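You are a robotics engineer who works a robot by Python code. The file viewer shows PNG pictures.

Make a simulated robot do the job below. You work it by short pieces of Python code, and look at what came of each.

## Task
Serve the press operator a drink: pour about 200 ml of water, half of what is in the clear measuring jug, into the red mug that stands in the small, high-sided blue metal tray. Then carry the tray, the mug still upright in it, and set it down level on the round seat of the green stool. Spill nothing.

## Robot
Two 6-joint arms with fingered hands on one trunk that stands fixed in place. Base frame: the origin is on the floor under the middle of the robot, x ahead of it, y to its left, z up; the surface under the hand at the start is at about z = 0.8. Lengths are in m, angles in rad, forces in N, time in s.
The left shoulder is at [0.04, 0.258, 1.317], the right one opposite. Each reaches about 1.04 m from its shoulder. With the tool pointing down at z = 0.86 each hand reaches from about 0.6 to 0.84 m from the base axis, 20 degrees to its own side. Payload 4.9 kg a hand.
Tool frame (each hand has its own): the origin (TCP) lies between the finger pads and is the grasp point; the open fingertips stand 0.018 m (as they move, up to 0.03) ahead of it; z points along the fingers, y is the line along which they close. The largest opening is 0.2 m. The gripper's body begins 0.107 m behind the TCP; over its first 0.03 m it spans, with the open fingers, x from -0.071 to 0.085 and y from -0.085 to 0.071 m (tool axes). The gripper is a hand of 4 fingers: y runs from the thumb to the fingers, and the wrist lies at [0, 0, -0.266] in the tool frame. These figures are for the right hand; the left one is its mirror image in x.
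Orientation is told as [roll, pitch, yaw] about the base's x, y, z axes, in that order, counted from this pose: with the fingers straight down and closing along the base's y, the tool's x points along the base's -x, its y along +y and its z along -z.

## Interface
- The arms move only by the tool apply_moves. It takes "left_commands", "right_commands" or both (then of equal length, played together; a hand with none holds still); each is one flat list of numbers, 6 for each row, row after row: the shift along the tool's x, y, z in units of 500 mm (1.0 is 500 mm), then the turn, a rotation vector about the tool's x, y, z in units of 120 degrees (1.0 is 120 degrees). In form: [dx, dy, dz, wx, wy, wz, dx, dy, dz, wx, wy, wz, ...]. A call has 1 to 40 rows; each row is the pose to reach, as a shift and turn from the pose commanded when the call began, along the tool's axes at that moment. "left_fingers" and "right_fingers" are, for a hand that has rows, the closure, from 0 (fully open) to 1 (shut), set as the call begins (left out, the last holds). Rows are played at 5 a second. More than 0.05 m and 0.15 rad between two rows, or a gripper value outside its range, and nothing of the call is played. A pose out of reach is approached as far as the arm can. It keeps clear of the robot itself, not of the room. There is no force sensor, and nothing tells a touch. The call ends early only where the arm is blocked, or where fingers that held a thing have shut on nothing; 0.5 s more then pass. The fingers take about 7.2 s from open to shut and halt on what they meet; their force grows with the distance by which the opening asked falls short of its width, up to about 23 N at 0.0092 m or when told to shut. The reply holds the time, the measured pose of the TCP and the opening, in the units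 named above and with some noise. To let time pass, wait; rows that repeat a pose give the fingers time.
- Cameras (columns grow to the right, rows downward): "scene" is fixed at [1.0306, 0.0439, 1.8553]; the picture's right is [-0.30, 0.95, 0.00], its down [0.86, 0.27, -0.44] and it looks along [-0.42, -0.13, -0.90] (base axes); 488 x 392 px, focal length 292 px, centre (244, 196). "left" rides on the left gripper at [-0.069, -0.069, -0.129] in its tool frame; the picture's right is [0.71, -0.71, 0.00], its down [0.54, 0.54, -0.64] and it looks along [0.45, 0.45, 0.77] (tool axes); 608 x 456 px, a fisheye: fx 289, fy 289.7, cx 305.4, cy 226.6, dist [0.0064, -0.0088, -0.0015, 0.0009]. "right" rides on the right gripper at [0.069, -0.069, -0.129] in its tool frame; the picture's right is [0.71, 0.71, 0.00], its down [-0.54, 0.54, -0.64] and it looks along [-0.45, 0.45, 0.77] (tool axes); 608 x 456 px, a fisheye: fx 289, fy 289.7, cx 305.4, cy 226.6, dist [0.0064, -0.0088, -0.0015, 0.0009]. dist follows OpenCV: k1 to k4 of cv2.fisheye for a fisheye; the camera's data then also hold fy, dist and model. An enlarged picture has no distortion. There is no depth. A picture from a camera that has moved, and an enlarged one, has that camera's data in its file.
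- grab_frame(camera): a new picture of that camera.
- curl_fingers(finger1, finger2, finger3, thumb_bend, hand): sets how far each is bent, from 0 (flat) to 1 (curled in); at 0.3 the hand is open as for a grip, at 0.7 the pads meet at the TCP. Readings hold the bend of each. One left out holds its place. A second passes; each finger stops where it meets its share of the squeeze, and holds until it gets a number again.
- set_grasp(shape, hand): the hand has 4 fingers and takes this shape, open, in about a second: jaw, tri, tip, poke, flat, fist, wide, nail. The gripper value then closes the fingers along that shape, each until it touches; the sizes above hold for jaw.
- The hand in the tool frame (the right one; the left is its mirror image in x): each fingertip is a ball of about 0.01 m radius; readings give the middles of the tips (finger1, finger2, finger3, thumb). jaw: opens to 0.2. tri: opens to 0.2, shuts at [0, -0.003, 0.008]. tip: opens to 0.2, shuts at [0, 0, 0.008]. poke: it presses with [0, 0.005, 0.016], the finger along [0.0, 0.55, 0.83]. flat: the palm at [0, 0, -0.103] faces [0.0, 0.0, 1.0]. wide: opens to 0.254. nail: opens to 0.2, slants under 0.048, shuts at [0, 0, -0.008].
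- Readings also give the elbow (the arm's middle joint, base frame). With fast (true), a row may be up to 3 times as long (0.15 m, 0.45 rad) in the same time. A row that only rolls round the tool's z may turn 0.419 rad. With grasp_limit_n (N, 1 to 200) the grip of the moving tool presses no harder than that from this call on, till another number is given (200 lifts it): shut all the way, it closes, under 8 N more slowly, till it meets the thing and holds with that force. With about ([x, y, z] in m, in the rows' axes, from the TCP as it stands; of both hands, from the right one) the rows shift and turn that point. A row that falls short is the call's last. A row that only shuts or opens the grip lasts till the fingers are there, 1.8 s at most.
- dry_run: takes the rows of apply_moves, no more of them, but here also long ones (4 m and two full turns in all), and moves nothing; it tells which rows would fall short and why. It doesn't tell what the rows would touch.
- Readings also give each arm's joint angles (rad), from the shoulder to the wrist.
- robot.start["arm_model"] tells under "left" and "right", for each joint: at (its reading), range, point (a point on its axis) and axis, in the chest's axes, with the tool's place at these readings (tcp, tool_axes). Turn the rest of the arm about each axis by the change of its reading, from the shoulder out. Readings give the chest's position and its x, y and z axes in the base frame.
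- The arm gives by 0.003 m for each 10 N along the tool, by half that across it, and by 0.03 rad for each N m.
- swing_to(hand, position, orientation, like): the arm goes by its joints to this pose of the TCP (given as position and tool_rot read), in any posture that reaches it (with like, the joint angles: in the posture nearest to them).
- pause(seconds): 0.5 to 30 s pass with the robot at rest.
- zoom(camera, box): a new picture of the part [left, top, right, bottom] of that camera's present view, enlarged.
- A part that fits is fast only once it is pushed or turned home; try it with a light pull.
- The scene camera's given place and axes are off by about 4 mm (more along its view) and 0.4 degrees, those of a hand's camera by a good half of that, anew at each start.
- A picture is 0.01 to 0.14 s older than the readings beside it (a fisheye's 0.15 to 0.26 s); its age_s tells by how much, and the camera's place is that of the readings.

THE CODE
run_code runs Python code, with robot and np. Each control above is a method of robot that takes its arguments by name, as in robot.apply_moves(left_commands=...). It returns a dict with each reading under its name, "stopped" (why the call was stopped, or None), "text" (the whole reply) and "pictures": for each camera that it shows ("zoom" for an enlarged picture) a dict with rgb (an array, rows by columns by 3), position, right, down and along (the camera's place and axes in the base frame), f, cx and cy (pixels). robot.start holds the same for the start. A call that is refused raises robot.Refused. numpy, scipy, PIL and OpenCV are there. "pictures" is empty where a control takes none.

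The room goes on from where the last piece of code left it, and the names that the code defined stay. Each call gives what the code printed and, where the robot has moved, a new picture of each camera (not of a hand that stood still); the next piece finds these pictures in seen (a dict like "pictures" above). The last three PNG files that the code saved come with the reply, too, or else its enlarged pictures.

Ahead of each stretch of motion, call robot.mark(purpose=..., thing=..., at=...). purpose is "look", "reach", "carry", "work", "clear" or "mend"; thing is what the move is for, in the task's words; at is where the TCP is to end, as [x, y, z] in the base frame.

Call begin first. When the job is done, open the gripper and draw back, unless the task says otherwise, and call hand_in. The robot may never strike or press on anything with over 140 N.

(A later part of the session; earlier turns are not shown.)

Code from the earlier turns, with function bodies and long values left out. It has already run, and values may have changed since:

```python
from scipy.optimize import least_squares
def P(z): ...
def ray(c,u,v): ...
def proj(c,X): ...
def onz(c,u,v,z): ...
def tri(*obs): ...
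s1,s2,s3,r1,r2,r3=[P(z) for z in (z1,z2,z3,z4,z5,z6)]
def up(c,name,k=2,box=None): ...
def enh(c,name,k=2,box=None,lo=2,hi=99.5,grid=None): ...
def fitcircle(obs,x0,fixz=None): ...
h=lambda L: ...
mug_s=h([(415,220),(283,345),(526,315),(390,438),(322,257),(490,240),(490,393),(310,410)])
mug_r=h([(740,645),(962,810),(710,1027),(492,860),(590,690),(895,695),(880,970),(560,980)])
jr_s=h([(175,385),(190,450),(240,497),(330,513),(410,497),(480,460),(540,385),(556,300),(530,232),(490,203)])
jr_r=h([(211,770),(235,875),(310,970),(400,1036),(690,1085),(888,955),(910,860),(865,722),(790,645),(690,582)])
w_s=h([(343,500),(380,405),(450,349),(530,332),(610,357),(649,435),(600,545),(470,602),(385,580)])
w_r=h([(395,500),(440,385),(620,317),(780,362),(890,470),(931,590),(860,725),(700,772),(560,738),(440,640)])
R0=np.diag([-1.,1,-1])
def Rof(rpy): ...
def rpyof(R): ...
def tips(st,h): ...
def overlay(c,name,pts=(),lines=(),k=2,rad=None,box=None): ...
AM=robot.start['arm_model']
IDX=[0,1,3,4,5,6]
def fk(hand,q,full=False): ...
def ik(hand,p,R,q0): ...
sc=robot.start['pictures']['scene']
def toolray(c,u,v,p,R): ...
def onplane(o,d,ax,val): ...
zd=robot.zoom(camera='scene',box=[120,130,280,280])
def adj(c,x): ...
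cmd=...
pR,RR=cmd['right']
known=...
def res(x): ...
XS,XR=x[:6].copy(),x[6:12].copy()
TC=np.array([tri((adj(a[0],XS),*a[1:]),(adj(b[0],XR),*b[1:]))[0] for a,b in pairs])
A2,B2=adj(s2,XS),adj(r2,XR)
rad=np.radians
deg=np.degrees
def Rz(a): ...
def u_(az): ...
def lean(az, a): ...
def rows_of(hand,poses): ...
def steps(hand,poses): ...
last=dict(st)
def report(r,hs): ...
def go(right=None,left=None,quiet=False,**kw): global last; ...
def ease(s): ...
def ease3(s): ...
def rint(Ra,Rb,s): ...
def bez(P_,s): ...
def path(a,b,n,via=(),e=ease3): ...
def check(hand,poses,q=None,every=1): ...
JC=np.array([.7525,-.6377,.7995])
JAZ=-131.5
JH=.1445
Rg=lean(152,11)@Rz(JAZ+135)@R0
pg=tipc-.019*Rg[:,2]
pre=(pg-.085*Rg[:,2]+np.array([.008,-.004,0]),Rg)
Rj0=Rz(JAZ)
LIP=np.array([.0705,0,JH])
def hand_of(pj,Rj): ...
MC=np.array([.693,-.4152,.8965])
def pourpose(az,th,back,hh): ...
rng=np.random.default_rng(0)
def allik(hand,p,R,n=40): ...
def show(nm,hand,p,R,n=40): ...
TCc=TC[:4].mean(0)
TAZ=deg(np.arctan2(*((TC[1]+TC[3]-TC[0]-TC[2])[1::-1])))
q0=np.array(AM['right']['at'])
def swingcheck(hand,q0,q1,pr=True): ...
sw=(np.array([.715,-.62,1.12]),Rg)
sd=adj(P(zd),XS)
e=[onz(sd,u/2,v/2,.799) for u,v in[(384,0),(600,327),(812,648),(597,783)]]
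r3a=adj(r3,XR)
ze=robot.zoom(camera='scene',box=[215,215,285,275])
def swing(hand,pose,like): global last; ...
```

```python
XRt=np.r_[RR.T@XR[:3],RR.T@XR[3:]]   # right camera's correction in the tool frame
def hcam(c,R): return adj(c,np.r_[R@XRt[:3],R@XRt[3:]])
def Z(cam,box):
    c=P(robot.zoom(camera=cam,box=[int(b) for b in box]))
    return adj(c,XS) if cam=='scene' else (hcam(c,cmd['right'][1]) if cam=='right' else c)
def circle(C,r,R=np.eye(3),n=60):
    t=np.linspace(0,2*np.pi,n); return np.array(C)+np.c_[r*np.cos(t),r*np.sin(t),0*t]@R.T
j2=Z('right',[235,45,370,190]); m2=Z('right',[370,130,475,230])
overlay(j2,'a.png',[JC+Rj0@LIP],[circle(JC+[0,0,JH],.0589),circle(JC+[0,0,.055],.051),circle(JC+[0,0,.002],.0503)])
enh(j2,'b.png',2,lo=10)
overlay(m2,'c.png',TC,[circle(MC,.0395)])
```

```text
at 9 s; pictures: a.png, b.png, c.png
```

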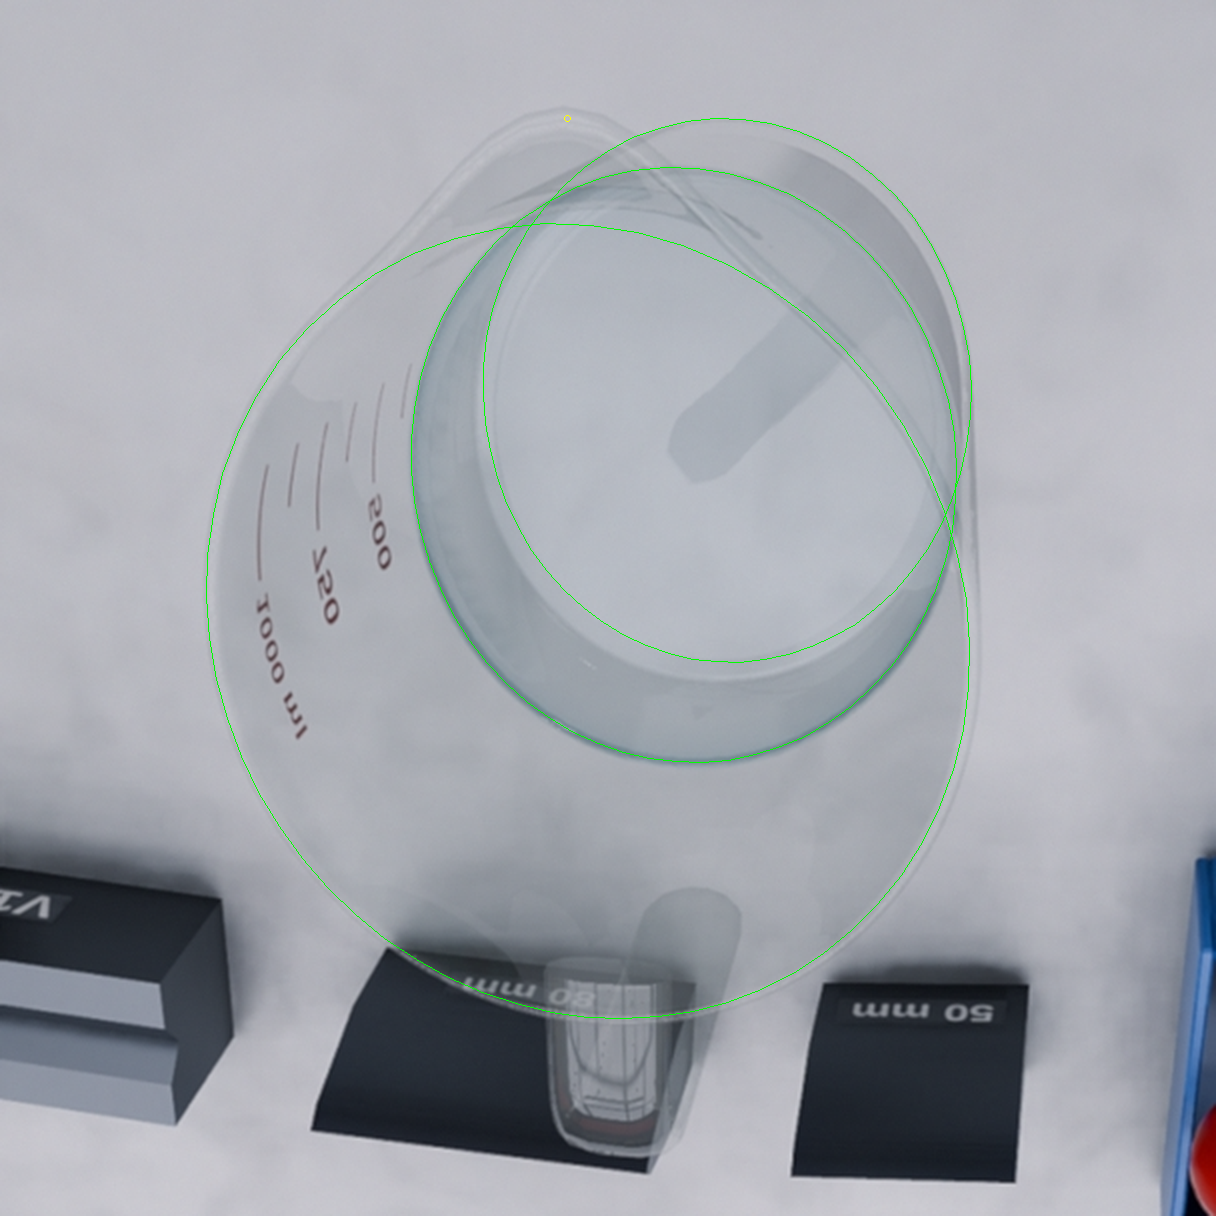

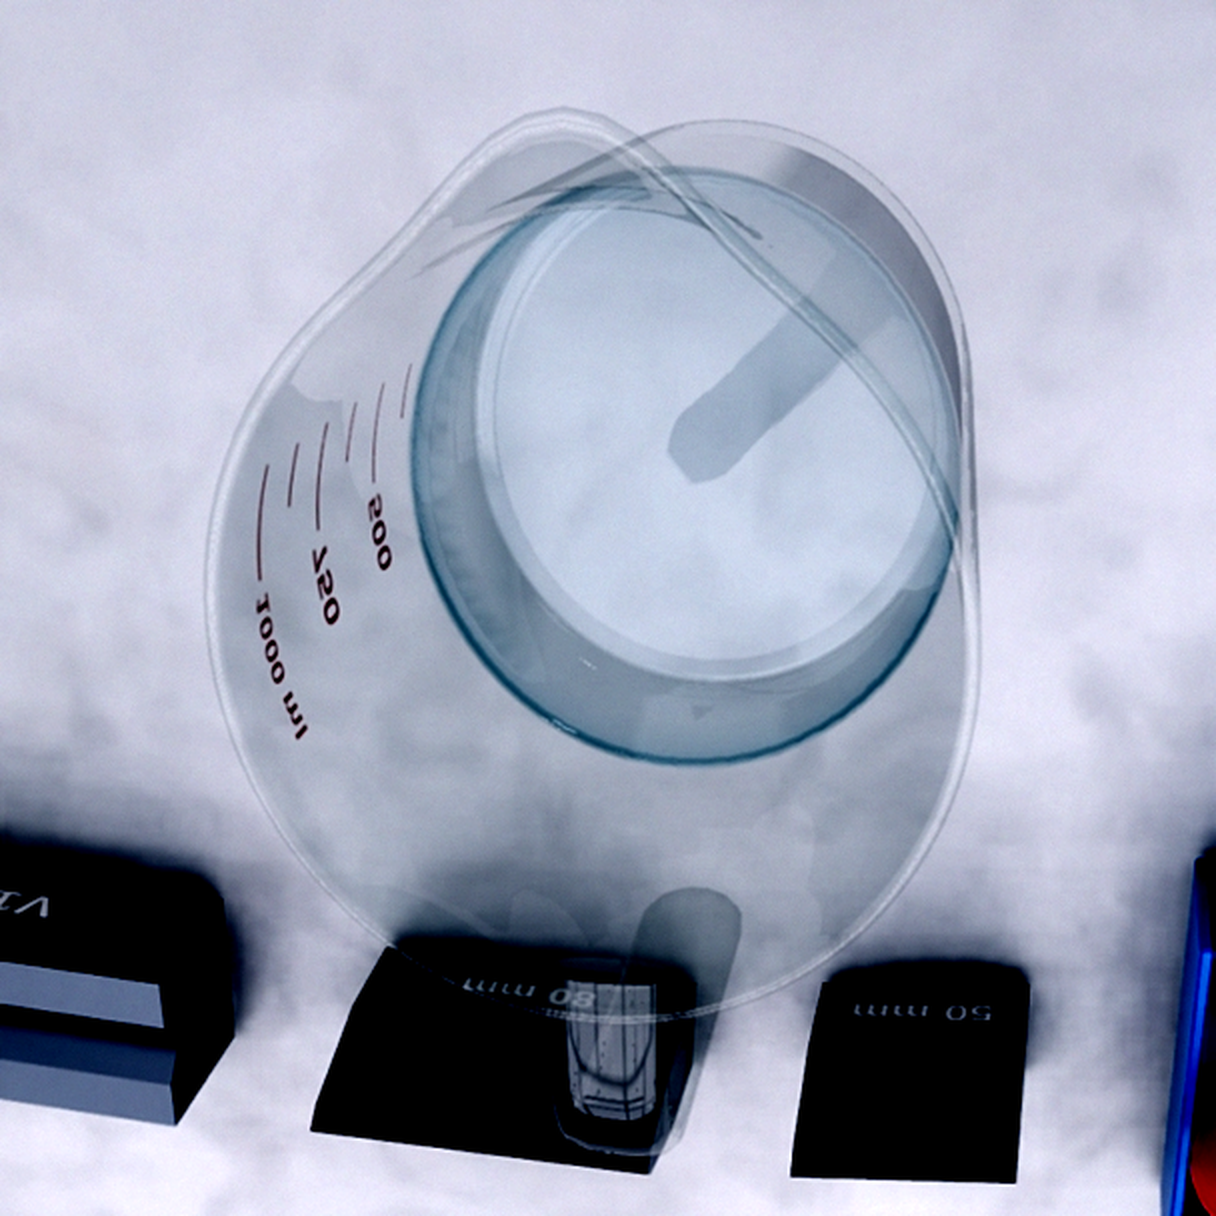

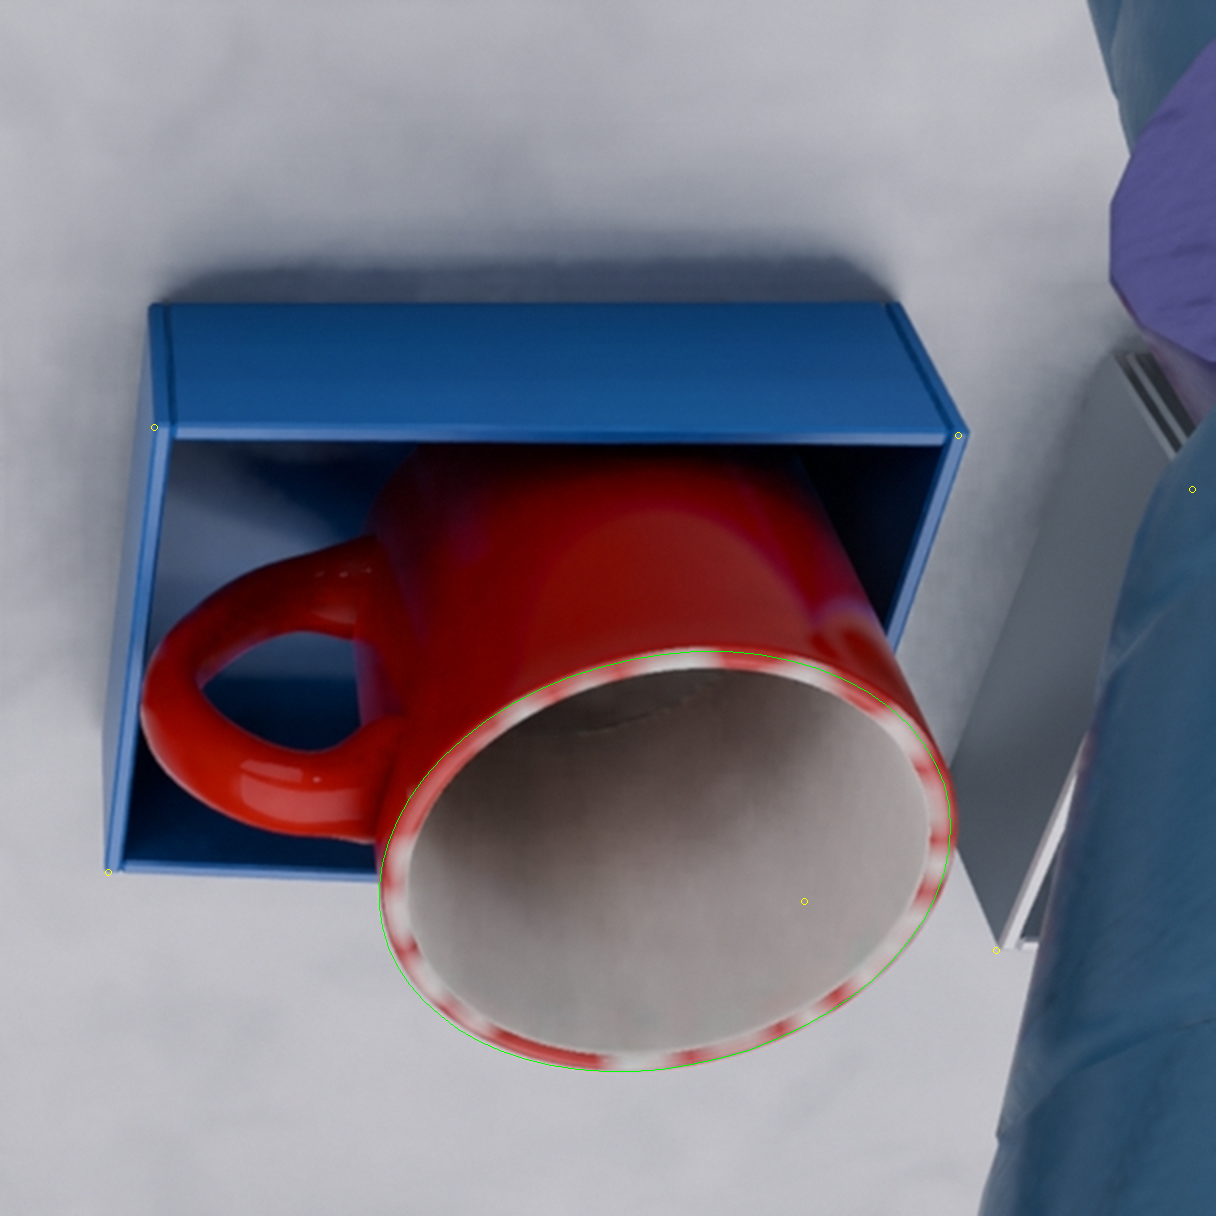

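```python
mk_r=[(275,790),(326,867),(301,746),(324,792),(325,705),(371,779),(351,663),(373,706),(376,622),(418,692),(401,581),(420,620)]
mk_j=[(267,464),(260,580),(297,443),(290,507),(326,423),(318,530),(355,403),(347,462),(383,383),(374,482),(410,365),(402,418)]
MK=[]
for a,b in zip(mk_r,mk_j):
    X,e=tri((B2,a[0]/2,a[1]/2),(j2,b[0]/2,b[1]/2)); L=Rj0.T@(X-JC); MK.append(L); print(L,'r %.4f'%np.hypot(*L[:2]),e)
MK=np.array(MK)
rim_j=[(563,120),(520,128),(480,152),(440,195),(400,245),(350,290),(300,337),(250,407),(222,490),(211,600),(230,730),(290,858),(390,950),(500,1000),(620,1020),(750,1000),(860,930),(935,820),(973,680),(950,515),(900,415),(830,327),(750,260),(690,200),(640,152),(600,127)]
RIM=np.array([Rj0.T@(onz(j2,u/2,v/2,JC[2]+JH)-JC) for u,v in rim_j])
print(np.round(np.c_[deg(np.arctan2(RIM[:,1],RIM[:,0])),1000*np.hypot(RIM[:,0],RIM[:,1])],1).tolist())
print('lip',Rj0.T@(tri((j2,563/2,120/2),(A2,305/2,177/2),(B2,265/2,527/2))[0]-JC))
F0=np.array([[.057,-.107],[.0925,-.0572],[.106,-.018],[.110,.008]])
def finger(ang):
    c,s=np.cos(ang),np.sin(ang); D=F0-F0[0]; Q=F0[0]+np.c_[c*D[:,0]-s*D[:,1],s*D[:,0]+c*D[:,1]]
    t=np.linspace(0,3,31); return np.c_[np.interp(t,range(4),Q[:,0]),np.interp(t,range(4),Q[:,1])],np.interp(t,range(4),[.012,.0115,.0105,.01]),t
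def jugdist(W):
    L=W-JC; r=np.hypot(L[:,0],L[:,1]); hh=np.clip(L[:,2],0,JH); dr=r-(.0503+.0092*hh/JH)
    return np.where(L[:,2]>JH,np.hypot(np.maximum(dr,0),L[:,2]-JH),dr)
def contacts(p,R,dist,z0=.7995):
    for nm,d in(('f1',[1,0,0]),('f2',[0,1,0]),('f3',[-1,0,0]),('th',[0,-1,0])):
        for ang in np.arange(0,.8,.002):
            Q,rr,t=finger(ang); W=p+(np.outer(Q[:,0],d)+np.outer(Q[:,1],[0,0,1]))@R.T; g=dist(W)-rr
            if g.min()<=0:
                i=g.argmin(); print('  ',nm,'tip r %.4f'%Q[-1,0],'at t=%.1f h=%.3f'%(t[i],W[i,2]-z0),'tip gap %.4f tip h %.3f'%(g[-1],W[-1,2]-z0)); break
SR=np.array([.04,-.2581,1.317]); SL=SR*[1,-1,1]
for al,dep,sh in[(11,.038,0),(10,.038,0),(10,.045,0),(10,.034,0),(8,.038,.009),(6,.038,.019)]:
    R=lean(152,al)@Rz(JAZ+135)@R0; p=JC+[0,0,JH-dep]-.019*R[:,2]+sh*u_(152)
    print(al,dep,sh,'wrist dist',np.linalg.norm(p-.266*R[:,2]-SR)); contacts(p,R,jugdist)
```

```text
[0.0204 0.0548 0.1213] r 0.0584 [0.0001, 0.0001]
[0.0027 0.0583 0.1214] r 0.0583 [0.0001, 0.0001]
[0.0198 0.0545 0.1071] r 0.0580 [0.0001, 0.0001]
[0.0106 0.0561 0.1093] r 0.0571 [0.0002, 0.0002]
[0.0196 0.0536 0.0944] r 0.0570 [0.0002, 0.0002]
[0.0028 0.0566 0.0954] r 0.0567 [0.0003, 0.0003]
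[0.0191 0.0528 0.0803] r 0.0561 [0.0002, 0.0002]
[0.0099 0.0548 0.0815] r 0.0557 [0.0002, 0.0002]
[0.0189 0.0517 0.0665] r 0.0551 [0.0001, 0.0001]
[0.0026 0.0547 0.0672] r 0.0548 [0.0002, 0.0002]
[0.0184 0.0509 0.0517] r 0.0541 [0.0002, 0.0002]
[0.0098 0.0529 0.0526] r 0.0538 [0.0003, 0.0003]
[[0.5, 70.4], [5.2, 69.6], [10.1, 67.6], [15.9, 64.1], [22.9, 60.4], [31.9, 58.9], [41.6, 58.8], [54.0, 58.9], [66.6, 58.4], [83.0, 58.2], [102.8, 59.1], [124.3, 60.7], [145.5, 60.2], [165.2, 59.2], [-174.1, 59.2], [-151.7, 59.9], [-129.9, 59.8], [-108.6, 59.1], [-87.1, 59.5], [-64.5, 59.4], [-50.2, 59.2], [-36.2, 59.7], [-23.5, 60.6], [-14.5, 64.1], [-8.0, 67.8], [-3.5, 69.9]]
lip [0.0706 0.0001 0.146 ]
11 0.038 0 wrist dist 0.7642829932518358
   f1 tip r 0.0671 at t=3.0 h=0.095 tip gap -0.0002 tip h 0.095
   f2 tip r 0.0668 at t=3.0 h=0.100 tip gap -0.0001 tip h 0.100
   f3 tip r 0.0706 at t=1.9 h=0.148 tip gap 0.0019 tip h 0.118
   th tip r 0.0681 at t=1.8 h=0.147 tip gap 0.0003 tip h 0.113
10 0.038 0 wrist dist 0.7689474844919941
   f1 tip r 0.0671 at t=3.0 h=0.096 tip gap -0.0001 tip h 0.096
   f2 tip r 0.0668 at t=3.0 h=0.100 tip gap -0.0001 tip h 0.100
   f3 tip r 0.0704 at t=1.9 h=0.147 tip gap 0.0018 tip h 0.117
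   th tip r 0.0679 at t=1.8 h=0.147 tip gap 0.0001 tip h 0.113
10 0.045 0 wrist dist 0.770164820653376
   f1 tip r 0.0666 at t=3.0 h=0.089 tip gap -0.0002 tip h 0.089
   f2 tip r 0.0663 at t=3.0 h=0.093 tip gap -0.0002 tip h 0.093
   f3 tip r 0.0719 at t=1.8 h=0.145 tip gap 0.0037 tip h 0.110
   th tip r 0.0686 at t=1.7 h=0.144 tip gap 0.0013 tip h 0.106
10 0.034 0 wrist dist 0.7682796337164179
   f1 tip r 0.0674 at t=3.0 h=0.100 tip gap -0.0001 tip h 0.100
   f2 tip r 0.0671 at t=3.0 h=0.104 tip gap -0.0001 tip h 0.104
   f3 tip r 0.0699 at t=2.1 h=0.144 tip gap 0.0011 tip h 0.121
   th tip r 0.0679 at t=3.0 h=0.117 tip gap -0.0001 tip h 0.117
8 0.038 0.009 wrist dist 0.7694989984481788
   f1 tip r 0.0593 at t=3.0 h=0.099 tip gap -0.0000 tip h 0.099
   f2 tip r 0.0618 at t=3.0 h=0.101 tip gap -0.0001 tip h 0.101
   f3 tip r 0.0787 at t=1.9 h=0.147 tip gap 0.0027 tip h 0.117
   th tip r 0.0724 at t=1.8 h=0.146 tip gap 0.0005 tip h 0.112
6 0.038 0.019 wrist dist 0.7691725151762128
   f1 tip r 0.0499 at t=3.0 h=0.102 tip gap -0.0002 tip h 0.102
   f2 tip r 0.0550 at t=3.0 h=0.103 tip gap -0.0001 tip h 0.103
   f3 tip r 0.0878 at t=1.9 h=0.148 tip gap 0.0040 tip h 0.117
   th tip r 0.0764 at t=1.8 h=0.146 tip gap 0.0009 tip h 0.112
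at 9 s; pictures: none, as the robot has not moved
```

```python
Rg=lean(152,10.5)@Rz(JAZ+135)@R0
pg=JC+[0,0,JH-.036]-.019*Rg[:,2]
pth=path(cmd['right'],(pg,Rg),11,via=[pg+[-.008,.004,.08]])
print(steps('right',pth)); t=robot.dry_run(right_commands=rows_of('right',pth))['text']; print(t)
if 'short' not in t or 'no row' in t.lower():
    robot.mark(purpose='reach',thing='clear measuring jug',at=[float(v) for v in pg])
    r=go(right=pth,right_fingers=0.22); print(r['right_fingertips'],r['right_bend'])
```

```text
(np.float64(0.0272), 0.0012)
every row is in reach
right fingertips at the last pose, as now bent (base frame): [[0.642, -0.644, 0.902], [0.745, -0.528, 0.908], [0.858, -0.629, 0.936], [0.757, -0.746, 0.929]]
right t 11.4 p [ 0.7496 -0.6364  0.9279] err [ 0.0002 -0.0003  0.0012] rot err [-0.0016  0.0019  0.0001] w 0.1531 q [1.126, 0.497, 0.0, 0.438, 0.724, -1.716, -1.555] stopped None
[[0.0876, -0.0002, 0.0076], [0.0001, 0.0882, 0.0083], [-0.088, 0.0004, 0.0073], [0.0004, -0.088, 0.0082]] [0.39, 0.39, 0.39, 0.4]
at 11 s; pictures: scene, right
```

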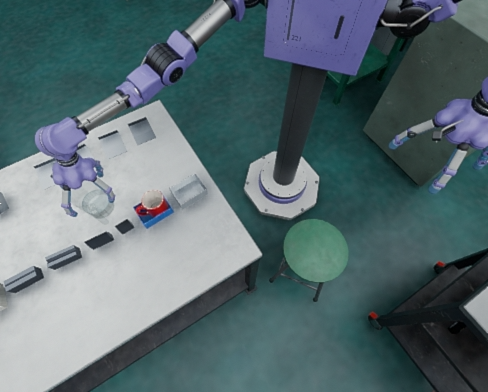

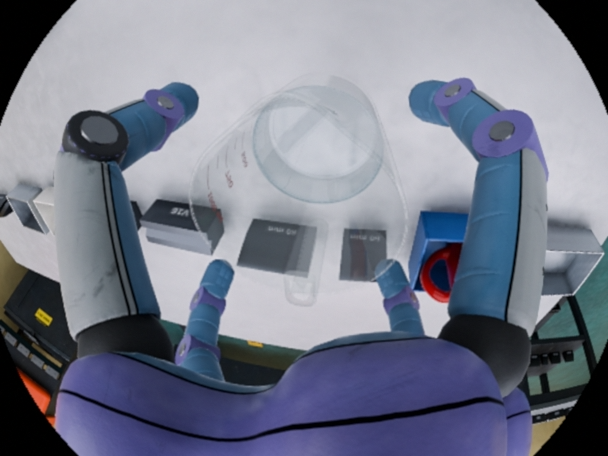

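```python
def meas(h,r=None):
    r=last if r is None else r
    return np.array(r[h+'_position']),Rof(r[h+'_tool_rot'])
rc2=hcam(seen['right'],Rg); pm,Rm=meas('right')
print('f1 pip',onplane(*toolray(rc2,501,130,pm,Rm),1,-.012),'dip',onplane(*toolray(rc2,453,90,pm,Rm),1,-.011))
print('th pip',onplane(*toolray(rc2,98,129,pm,Rm),0,.012),'dip',onplane(*toolray(rc2,164,102,pm,Rm),0,.011))
j3=Z('right',[180,60,420,310])
def jugoverlay(c,name,pj,Rj,k=2,extra=()):
    overlay(c,name,[pj+Rj@LIP]+[pj+Rj@m for m in MK],[pj+np.r_[RIM,RIM[:1]]@Rj.T,circle(pj+Rj@[0,0,.002],.0503,Rj)]+list(extra),k=k)
jugoverlay(j3,'a.png',JC,Rj0,extra=[circle(JC+[0,0,.055],.051)]); enh(j3,'b.png',2,lo=20)
zs=Z('scene',[45,150,130,230]); overlay(zs,'c.png',tips(last,'right'),rad=.01)
```

```text
f1 pip [ 0.0948 -0.012  -0.0553] dip [ 0.0979 -0.011  -0.0135]
th pip [ 0.012  -0.098  -0.0592] dip [ 0.011  -0.0918 -0.0197]
at 11 s; pictures: a.png, b.png, c.png
```

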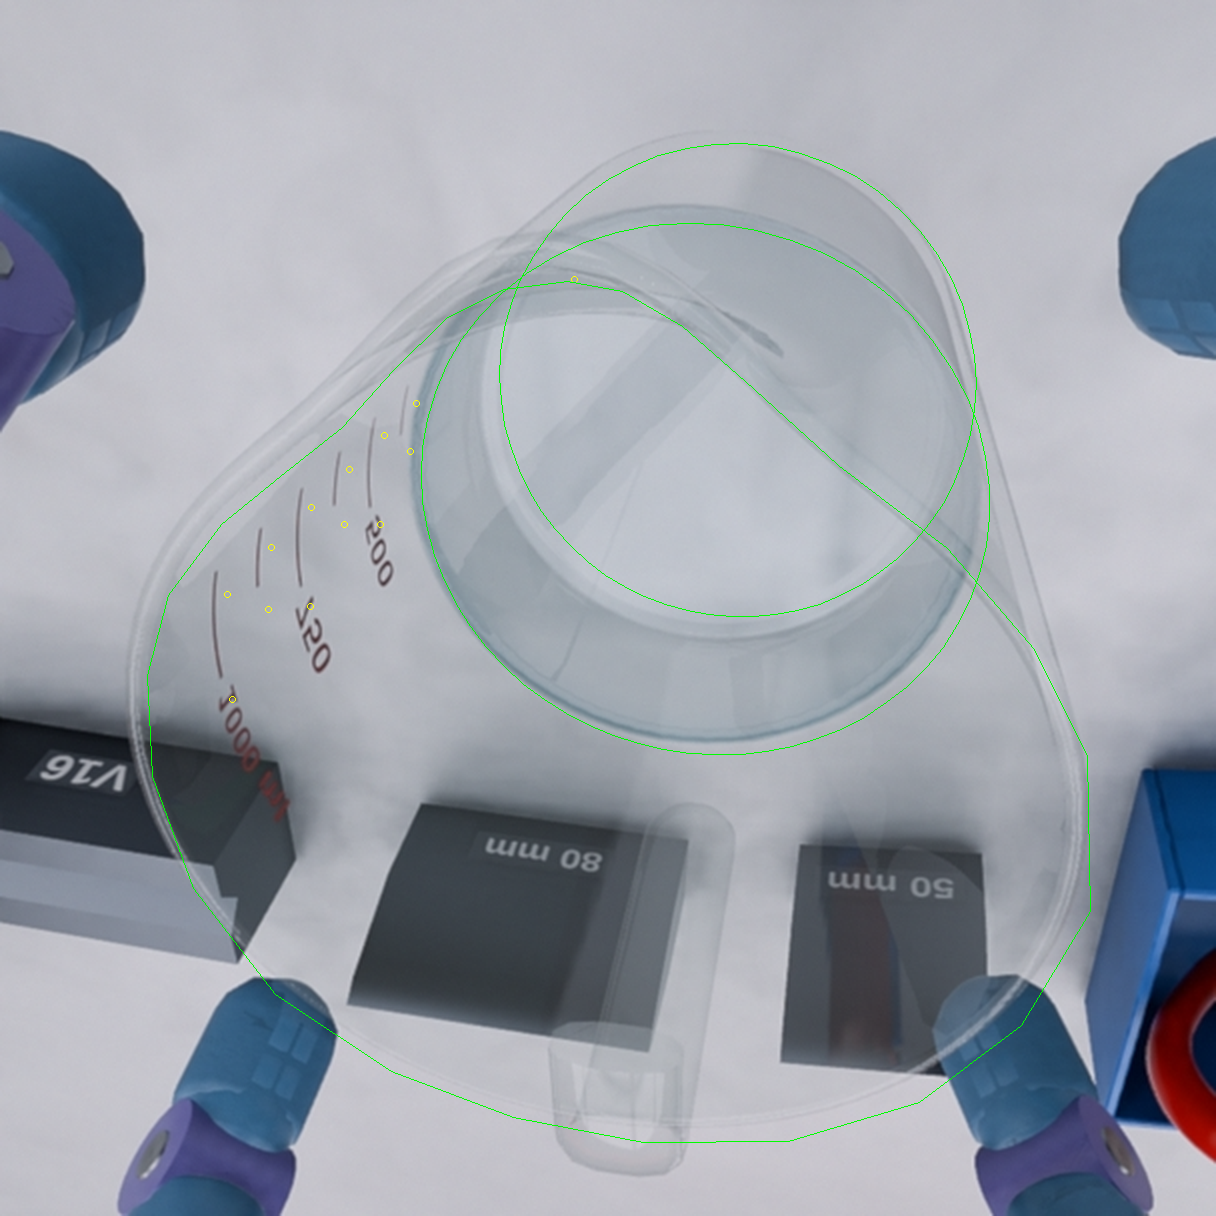

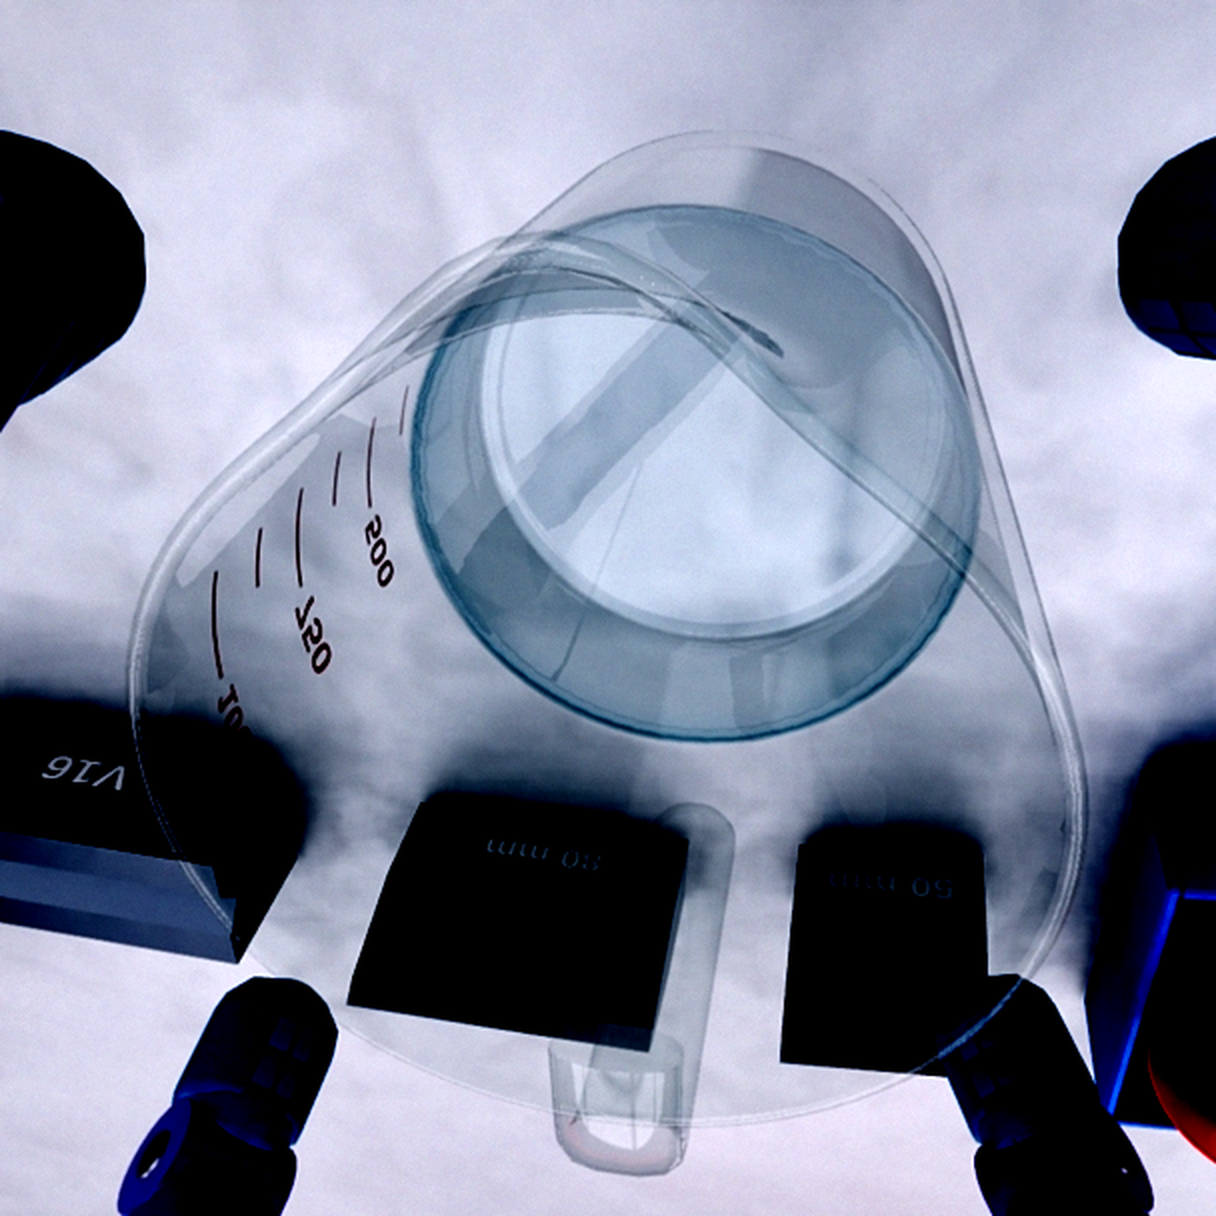

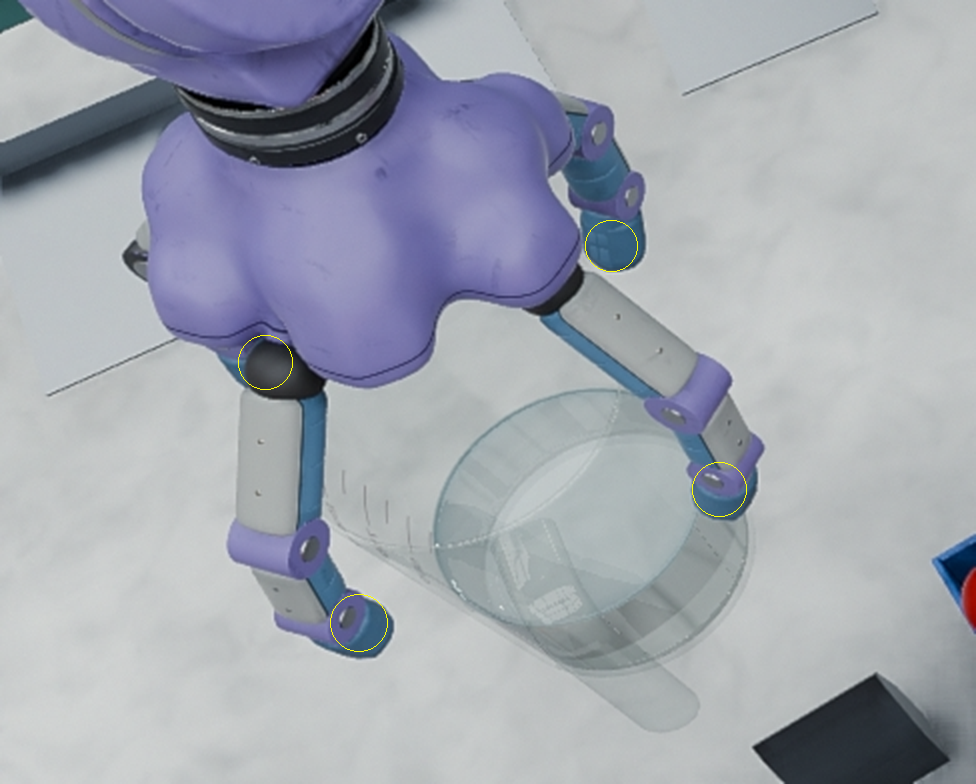

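```python
def unadj(c,x):
    return adj(c,-np.array(x))
Rsw=sw[1]
def rawh(c,R): return unadj(c,np.r_[R@XRt[:3],R@XRt[3:]])
j2r,m2r,j3r=rawh(j2,Rsw),rawh(m2,Rsw),rawh(j3,Rg); zsr=unadj(zs,XS)
mk_3=[(216,571),(222,679),(261,528),(257,587),(302,489),(301,586),(340,452),(334,505),(374,419),(371,507),(407,386),(401,434)]
pm3,Rm3=pm.copy(),Rm.copy()
# views: 0 scene, 1..3 right
VR=[None,RR,Rsw,Rg]
PT=[[(r2,1,(a[0]/2,a[1]/2)),(j2r,2,(b[0]/2,b[1]/2)),(j3r,3,(c[0]/2,c[1]/2))] for a,b,c in zip(mk_r,mk_j,mk_3)]
PT+=[[(s1,0,(92,207.5)),(r1,1,(98,343)),(m2r,2,(77,213))],[(s1,0,(246.5,117.5)),(r1,1,(392,184)),(m2r,2,(484,216))],
     [(s1,0,(153,305)),(r1,1,(222.5,504.5)),(m2r,2,(54,436))],[(s1,0,(309,211)),(r1,1,(502,368))],
     [(s1,0,(295.5,101)),(r1,1,(498,152))],[(s1,0,(358.5,195)),(r1,1,(596,344)),(m2r,2,(500,475))],
     [(s2,0,(305/2,177/2)),(r2,1,(265/2,527/2)),(j2r,2,(563/2,120/2)),(j3r,3,(550/2,248/2))],
     [(s2,0,(707/2,742/2)),(j2r,2,(792/2,1175/2)),(j3r,3,(781/2,1061/2))],
     [(s2,0,(849/2,657/2)),(j2r,2,(1016/2,1182/2)),(r1,1,(172/2,1004/2))]]
w_2=h([(411,450),(440,318),(520,225),(680,167),(800,198),(900,297),(945,560),(870,690),(700,764),(560,726),(450,600)])
w_3=h([(411,470),(440,335),(570,228),(680,205),(820,235),(930,330),(978,470),(950,612),(850,708),(700,741),(560,685),(450,580)])
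mug_2=h([(720,648),(957,825),(630,1071),(380,895),(520,700),(870,692),(850,992),(460,1028)])
CI=[[(s1,0,mug_s),(r1,1,mug_r),(m2r,2,mug_2)],[(s2,0,w_s),(r2,1,w_r),(j2r,2,w_2),(j3r,3,w_3)]]
known2=known+[(zsr,(360/2,627/2),tips(last,'right')[2]),(zsr,(614/2,243/2),tips(last,'right')[0])]
def camx(c,k,x):
    if k==0: return adj(c,x[:6])
    R=VR[k]; n=x[12+6*(k-1):18+6*(k-1)]
    return adj(c,np.r_[R@x[6:9]+n[:3],R@x[9:12]+n[3:]])
def res(x):
    r=list(x[:3]/.005)+list(x[3:6]/.007)+list(x[6:9]/.0024)+list(x[9:12]/.004)
    for k in range(3): r+=list(x[12+6*k:15+6*k]/.0006)+list(x[15+6*k:18+6*k]/.0012)
    for c,uv,W in known2:
        o,d=ray(camx(c,0,x),*uv); r+=list(np.cross(d,W-o)/.0015)
    for ob in PT:
        O=[(camx(c,k,x),*uv) for c,k,uv in ob]; X=tri(*O)[0]
        for c,u,v in O:
            o,d=ray(c,u,v); r+=list(np.cross(d,X-o)/.0008)
    for i,cs in enumerate(CI):
        p=x[30+4*i:34+4*i]
        for c,k,pts in cs:
            ca=camx(c,k,x)
            for u,v in pts: r.append((np.hypot(*(onz(ca,u,v,p[2])[:2]-p[:2]))-p[3])/.0008)
    return r
S=least_squares(res,np.r_[XS,np.zeros(24),.693,-.415,.8965,.0395,.7524,-.6378,.8546,.051]); x=S.x
print(np.sqrt(np.mean(S.fun**2))); print(x[:30].reshape(5,6)); print(x[30:].reshape(2,4))
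PW=np.array([tri(*[(camx(c,k,x),*uv) for c,k,uv in ob])[0] for ob in PT]); print(PW[12:])
rim_3=h([(135,690),(150,580),(190,505),(250,445),(160,820),(215,915),(300,990),(430,1070),(530,1103),(750,1120),(880,1090),(980,1030),(1050,935),(1078,810),(1050,680),(980,570),(880,478)])
print('rim',fitcircle([(camx(s2,0,x),jr_s),(camx(r2,1,x),jr_r),(camx(j2r,2,x),h(rim_j[5:22])),(camx(j3r,3,x),rim_3)],[.75,-.63,.94,.059]))
for c,k,u,v,i in [(s1,0,171,330,14),(s1,0,323,237,15),(r1,1,99,279,12),(r1,1,377,124.5,13),(m2r,2,75,152,12),(m2r,2,450,151.5,13)]:
    o,d=ray(camx(c,k,x),u,v); t=(PW[i][:2]-o[:2])@d[:2]/(d[:2]@d[:2]); print('foot',o+t*d)
```

```text
0.46178304250343005
[[ 0.0007  0.0032  0.006  -0.0031 -0.0015  0.0055]
 [ 0.0014  0.0007  0.0012  0.0036  0.0018  0.0025]
 [ 0.0001 -0.     -0.0004 -0.0001  0.     -0.0003]
 [-0.0003 -0.0007  0.     -0.0009  0.0006 -0.0003]
 [ 0.      0.0007  0.0003  0.0007 -0.0004  0.0004]]
[[ 0.6922 -0.4169  0.8931  0.0396]
 [ 0.7517 -0.6404  0.851   0.0512]]
[[ 0.7269 -0.5     0.8397]
 [ 0.6313 -0.4285  0.8394]
 [ 0.7794 -0.4285  0.8404]
 [ 0.6845 -0.3572  0.8395]
 [ 0.6088 -0.4008  0.8392]
 [ 0.6633 -0.3299  0.839 ]
 [ 0.705  -0.6931  0.9425]
 [ 0.8228 -0.5161  0.8625]
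 [ 0.7818 -0.4853  0.8623]]
rim (array([ 0.752 , -0.6399,  0.9407,  0.0594]), np.float64(0.0005759330087722992))
foot [ 0.7806 -0.4292  0.7951]
foot [ 0.6848 -0.3574  0.7943]
foot [ 0.727  -0.5001  0.7947]
foot [ 0.6314 -0.4287  0.7949]
foot [ 0.727  -0.5001  0.7945]
foot [ 0.6309 -0.4285  0.794 ]
at 11 s; pictures: none, as the robot has not moved
```

```python
xB=x.copy(); XS=x[:6].copy(); XRt=x[6:12].copy()
JC=np.array([.7518,-.6401,.7955]); JH=.1455; LIP=np.array([.0706,0,JH]); RIM[:,2]=JH
MK=(PW[:12]-JC)@Rj0; print(MK[::2])
MC=np.array([.6922,-.4169,.8931]); TC=PW[12:18]
Rg1=Rg.copy()
Rg=lean(152,12.5)@Rz(JAZ+135)@R0
pg=JC+[0,0,JH-.052]-.008*Rg[:,2]
print(pg,np.linalg.norm(pg-.266*Rg[:,2]-SR))
pth=path(cmd['right'],(pg,Rg),4)
t=robot.dry_run(right_commands=rows_of('right',pth))['text']; print(t)
if 'every row' in t:
    robot.mark(purpose='reach',thing='clear measuring jug',at=[float(v) for v in pg])
    r=go(right=pth,right_fingers=0.34); print(r['right_fingertips'],r['right_bend'])
    r=go(right=[(pg,Rg)],right_fingers=1.0); print(r['right_fingertips'],r['right_bend']); print(r['text'][-300:])
```

```text
[[0.0203 0.0553 0.1217]
 [0.0198 0.0548 0.1081]
 [0.0197 0.0539 0.0952]
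 [0.0192 0.0532 0.0809]
 [0.019  0.0523 0.067 ]
 [0.0185 0.0517 0.0516]]
[ 0.7503 -0.6393  0.8968] 0.7655352331452824
every row is in reach
right fingertips at the last pose, as now bent (base frame): [[0.666, -0.646, 0.873], [0.747, -0.553, 0.879], [0.838, -0.634, 0.905], [0.756, -0.727, 0.899]]
right t 12.6 p [ 0.7502 -0.6391  0.896 ] err [-0.0001  0.0002 -0.0008] rot err [ 0.0024 -0.0022  0.0006] w 0.1307 q [1.058, 0.497, 0.0, 0.469, 0.716, -1.628, -1.585] stopped None
[[0.0752, -0.0003, 0.0088], [0.0001, 0.0755, 0.0086], [-0.0745, 0.0001, 0.0078], [0.0002, -0.0767, 0.0079]] [0.44, 0.44, 0.44, 0.44]
right t 14.0 p [ 0.7507 -0.6394  0.8958] err [ 0.0004 -0.0001 -0.001 ] rot err [ 0.0022  0.0018 -0.0004] w 0.1061 q [1.07, 0.496, 0.0, 0.449, 0.707, -1.62, -1.592] stopped None
[[0.0613, -0.0001, 0.0078], [0.0001, 0.0651, 0.0076], [-0.065, -0.0009, 0.0077], [-0.0002, -0.0611, 0.0076]] [0.49, 0.48, 0.48, 0.49]
0.0076]]
right_joint angles: [1.07, 0.496, 0.0, 0.449, 0.707, -1.62, -1.592]
right_elbow: [0.3441, -0.4371, 1.1902]
right joints allow a turn about the tool's z of: [4.538, -1.396]
chest position: [-0.0006, 0.0003, 1.3166]
chest axes: [[1.0, 0.0001, -0.0001], [-0.0001, 1.0, 0.0], [0.0001, 0.0, 1.0]]
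at 14 s; pictures: scene, right
```

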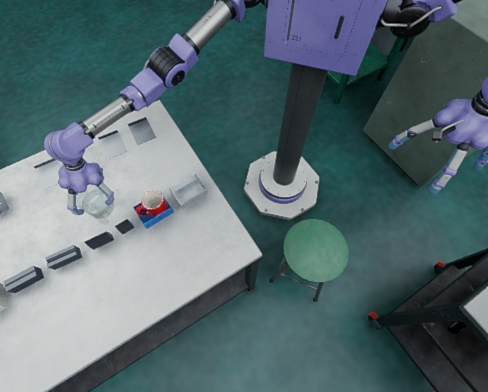

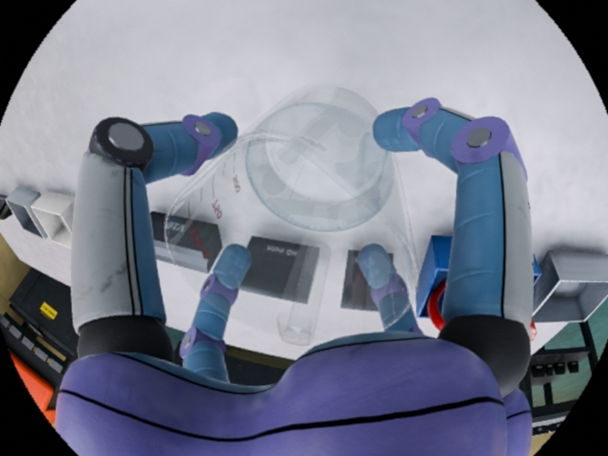

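```python
pm,Rm=meas('right'); rc3=hcam(seen['right'],Rg)
print('f1 pip',onplane(*toolray(rc3,479,136,pm,Rm),1,-.012),'dip',onplane(*toolray(rc3,419,111,pm,Rm),1,-.011))
print('th pip',onplane(*toolray(rc3,125,136,pm,Rm),0,.012),'dip',onplane(*toolray(rc3,202,128,pm,Rm),0,.011))
j4=Z('right',[155,70,435,350])
overlay(j4,'a.png',[JC+Rj0@LIP]+[JC+Rj0@m for m in MK]+list(tips(last,'right')),[JC+np.r_[RIM,RIM[:1]]@Rj0.T,circle(JC+[0,0,.002],.0503),circle(JC+[0,0,.0555],.0512)])
enh(j4,'b.png',2,lo=25)
zs=Z('scene',[55,160,130,230]); overlay(zs,'c.png',tips(last,'right'),[circle(JC+[0,0,.002],.0503),circle(JC+[0,0,.0555],.0512)],rad=.01)
# volume model
def grid(zb=.004,r0=.0478,r1=.0575,sl=.035,n=1_500_000):
    g=np.random.default_rng(1); X=np.c_[g.uniform(-.06,.072,n),g.uniform(-.06,.06,n),g.uniform(zb,JH,n)]
    dv=.132*.12*(JH-zb)/n*1e6
    a=np.abs(deg(np.arctan2(X[:,1],X[:,0]))); r=np.hypot(X[:,0],X[:,1])
    bump=np.interp(a,[0,5,10,15,23,32],[.0118,.0108,.0082,.005,.0014,0])*np.clip((X[:,2]-(JH-sl))/sl,0,1)**1.5
    return X[r<r0+(r1-r0)*X[:,2]/JH+bump],dv
G,dv=grid()
for hh in list(MK[::2,2])+[.0555]: print('h %.4f V %.0f'%(hh,(G[:,2]<hh).sum()*dv))
def Vleft(th,head=0,lip=np.array([.0693,0,JH])):
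    upv=np.array([-np.sin(rad(th)),0,np.cos(rad(th))]); return ((G-lip)@upv<head).sum()*dv
for th in range(48,80,2): print(th,[round(Vleft(th,hd)) for hd in(0,.002,.004)],'no spout',round(Vleft(th,0,np.array([.0575,0,JH]))))
```

```text
f1 pip [ 0.0901 -0.012  -0.0519] dip [ 0.0821 -0.011  -0.0101]
th pip [ 0.012  -0.091  -0.0524] dip [ 0.011  -0.0725 -0.0145]
h 0.1217 V 1002
h 0.1081 V 870
h 0.0952 V 748
h 0.0809 V 620
h 0.0670 V 498
h 0.0516 V 369
h 0.0555 V 401
48 [532, 559, 586] no spout 652
50 [486, 514, 542] no spout 612
52 [438, 466, 494] no spout 571
54 [390, 417, 445] no spout 526
56 [343, 370, 397] no spout 481
58 [298, 323, 350] no spout 435
60 [255, 280, 305] no spout 390
62 [216, 238, 262] no spout 347
64 [178, 199, 222] no spout 305
66 [144, 163, 184] no spout 265
68 [113, 130, 149] no spout 228
70 [84, 100, 117] no spout 192
72 [59, 73, 88] no spout 159
74 [38, 49, 62] no spout 127
76 [21, 29, 40] no spout 98
78 [8, 14, 21] no spout 72
at 14 s; pictures: a.png, b.png, c.png
```

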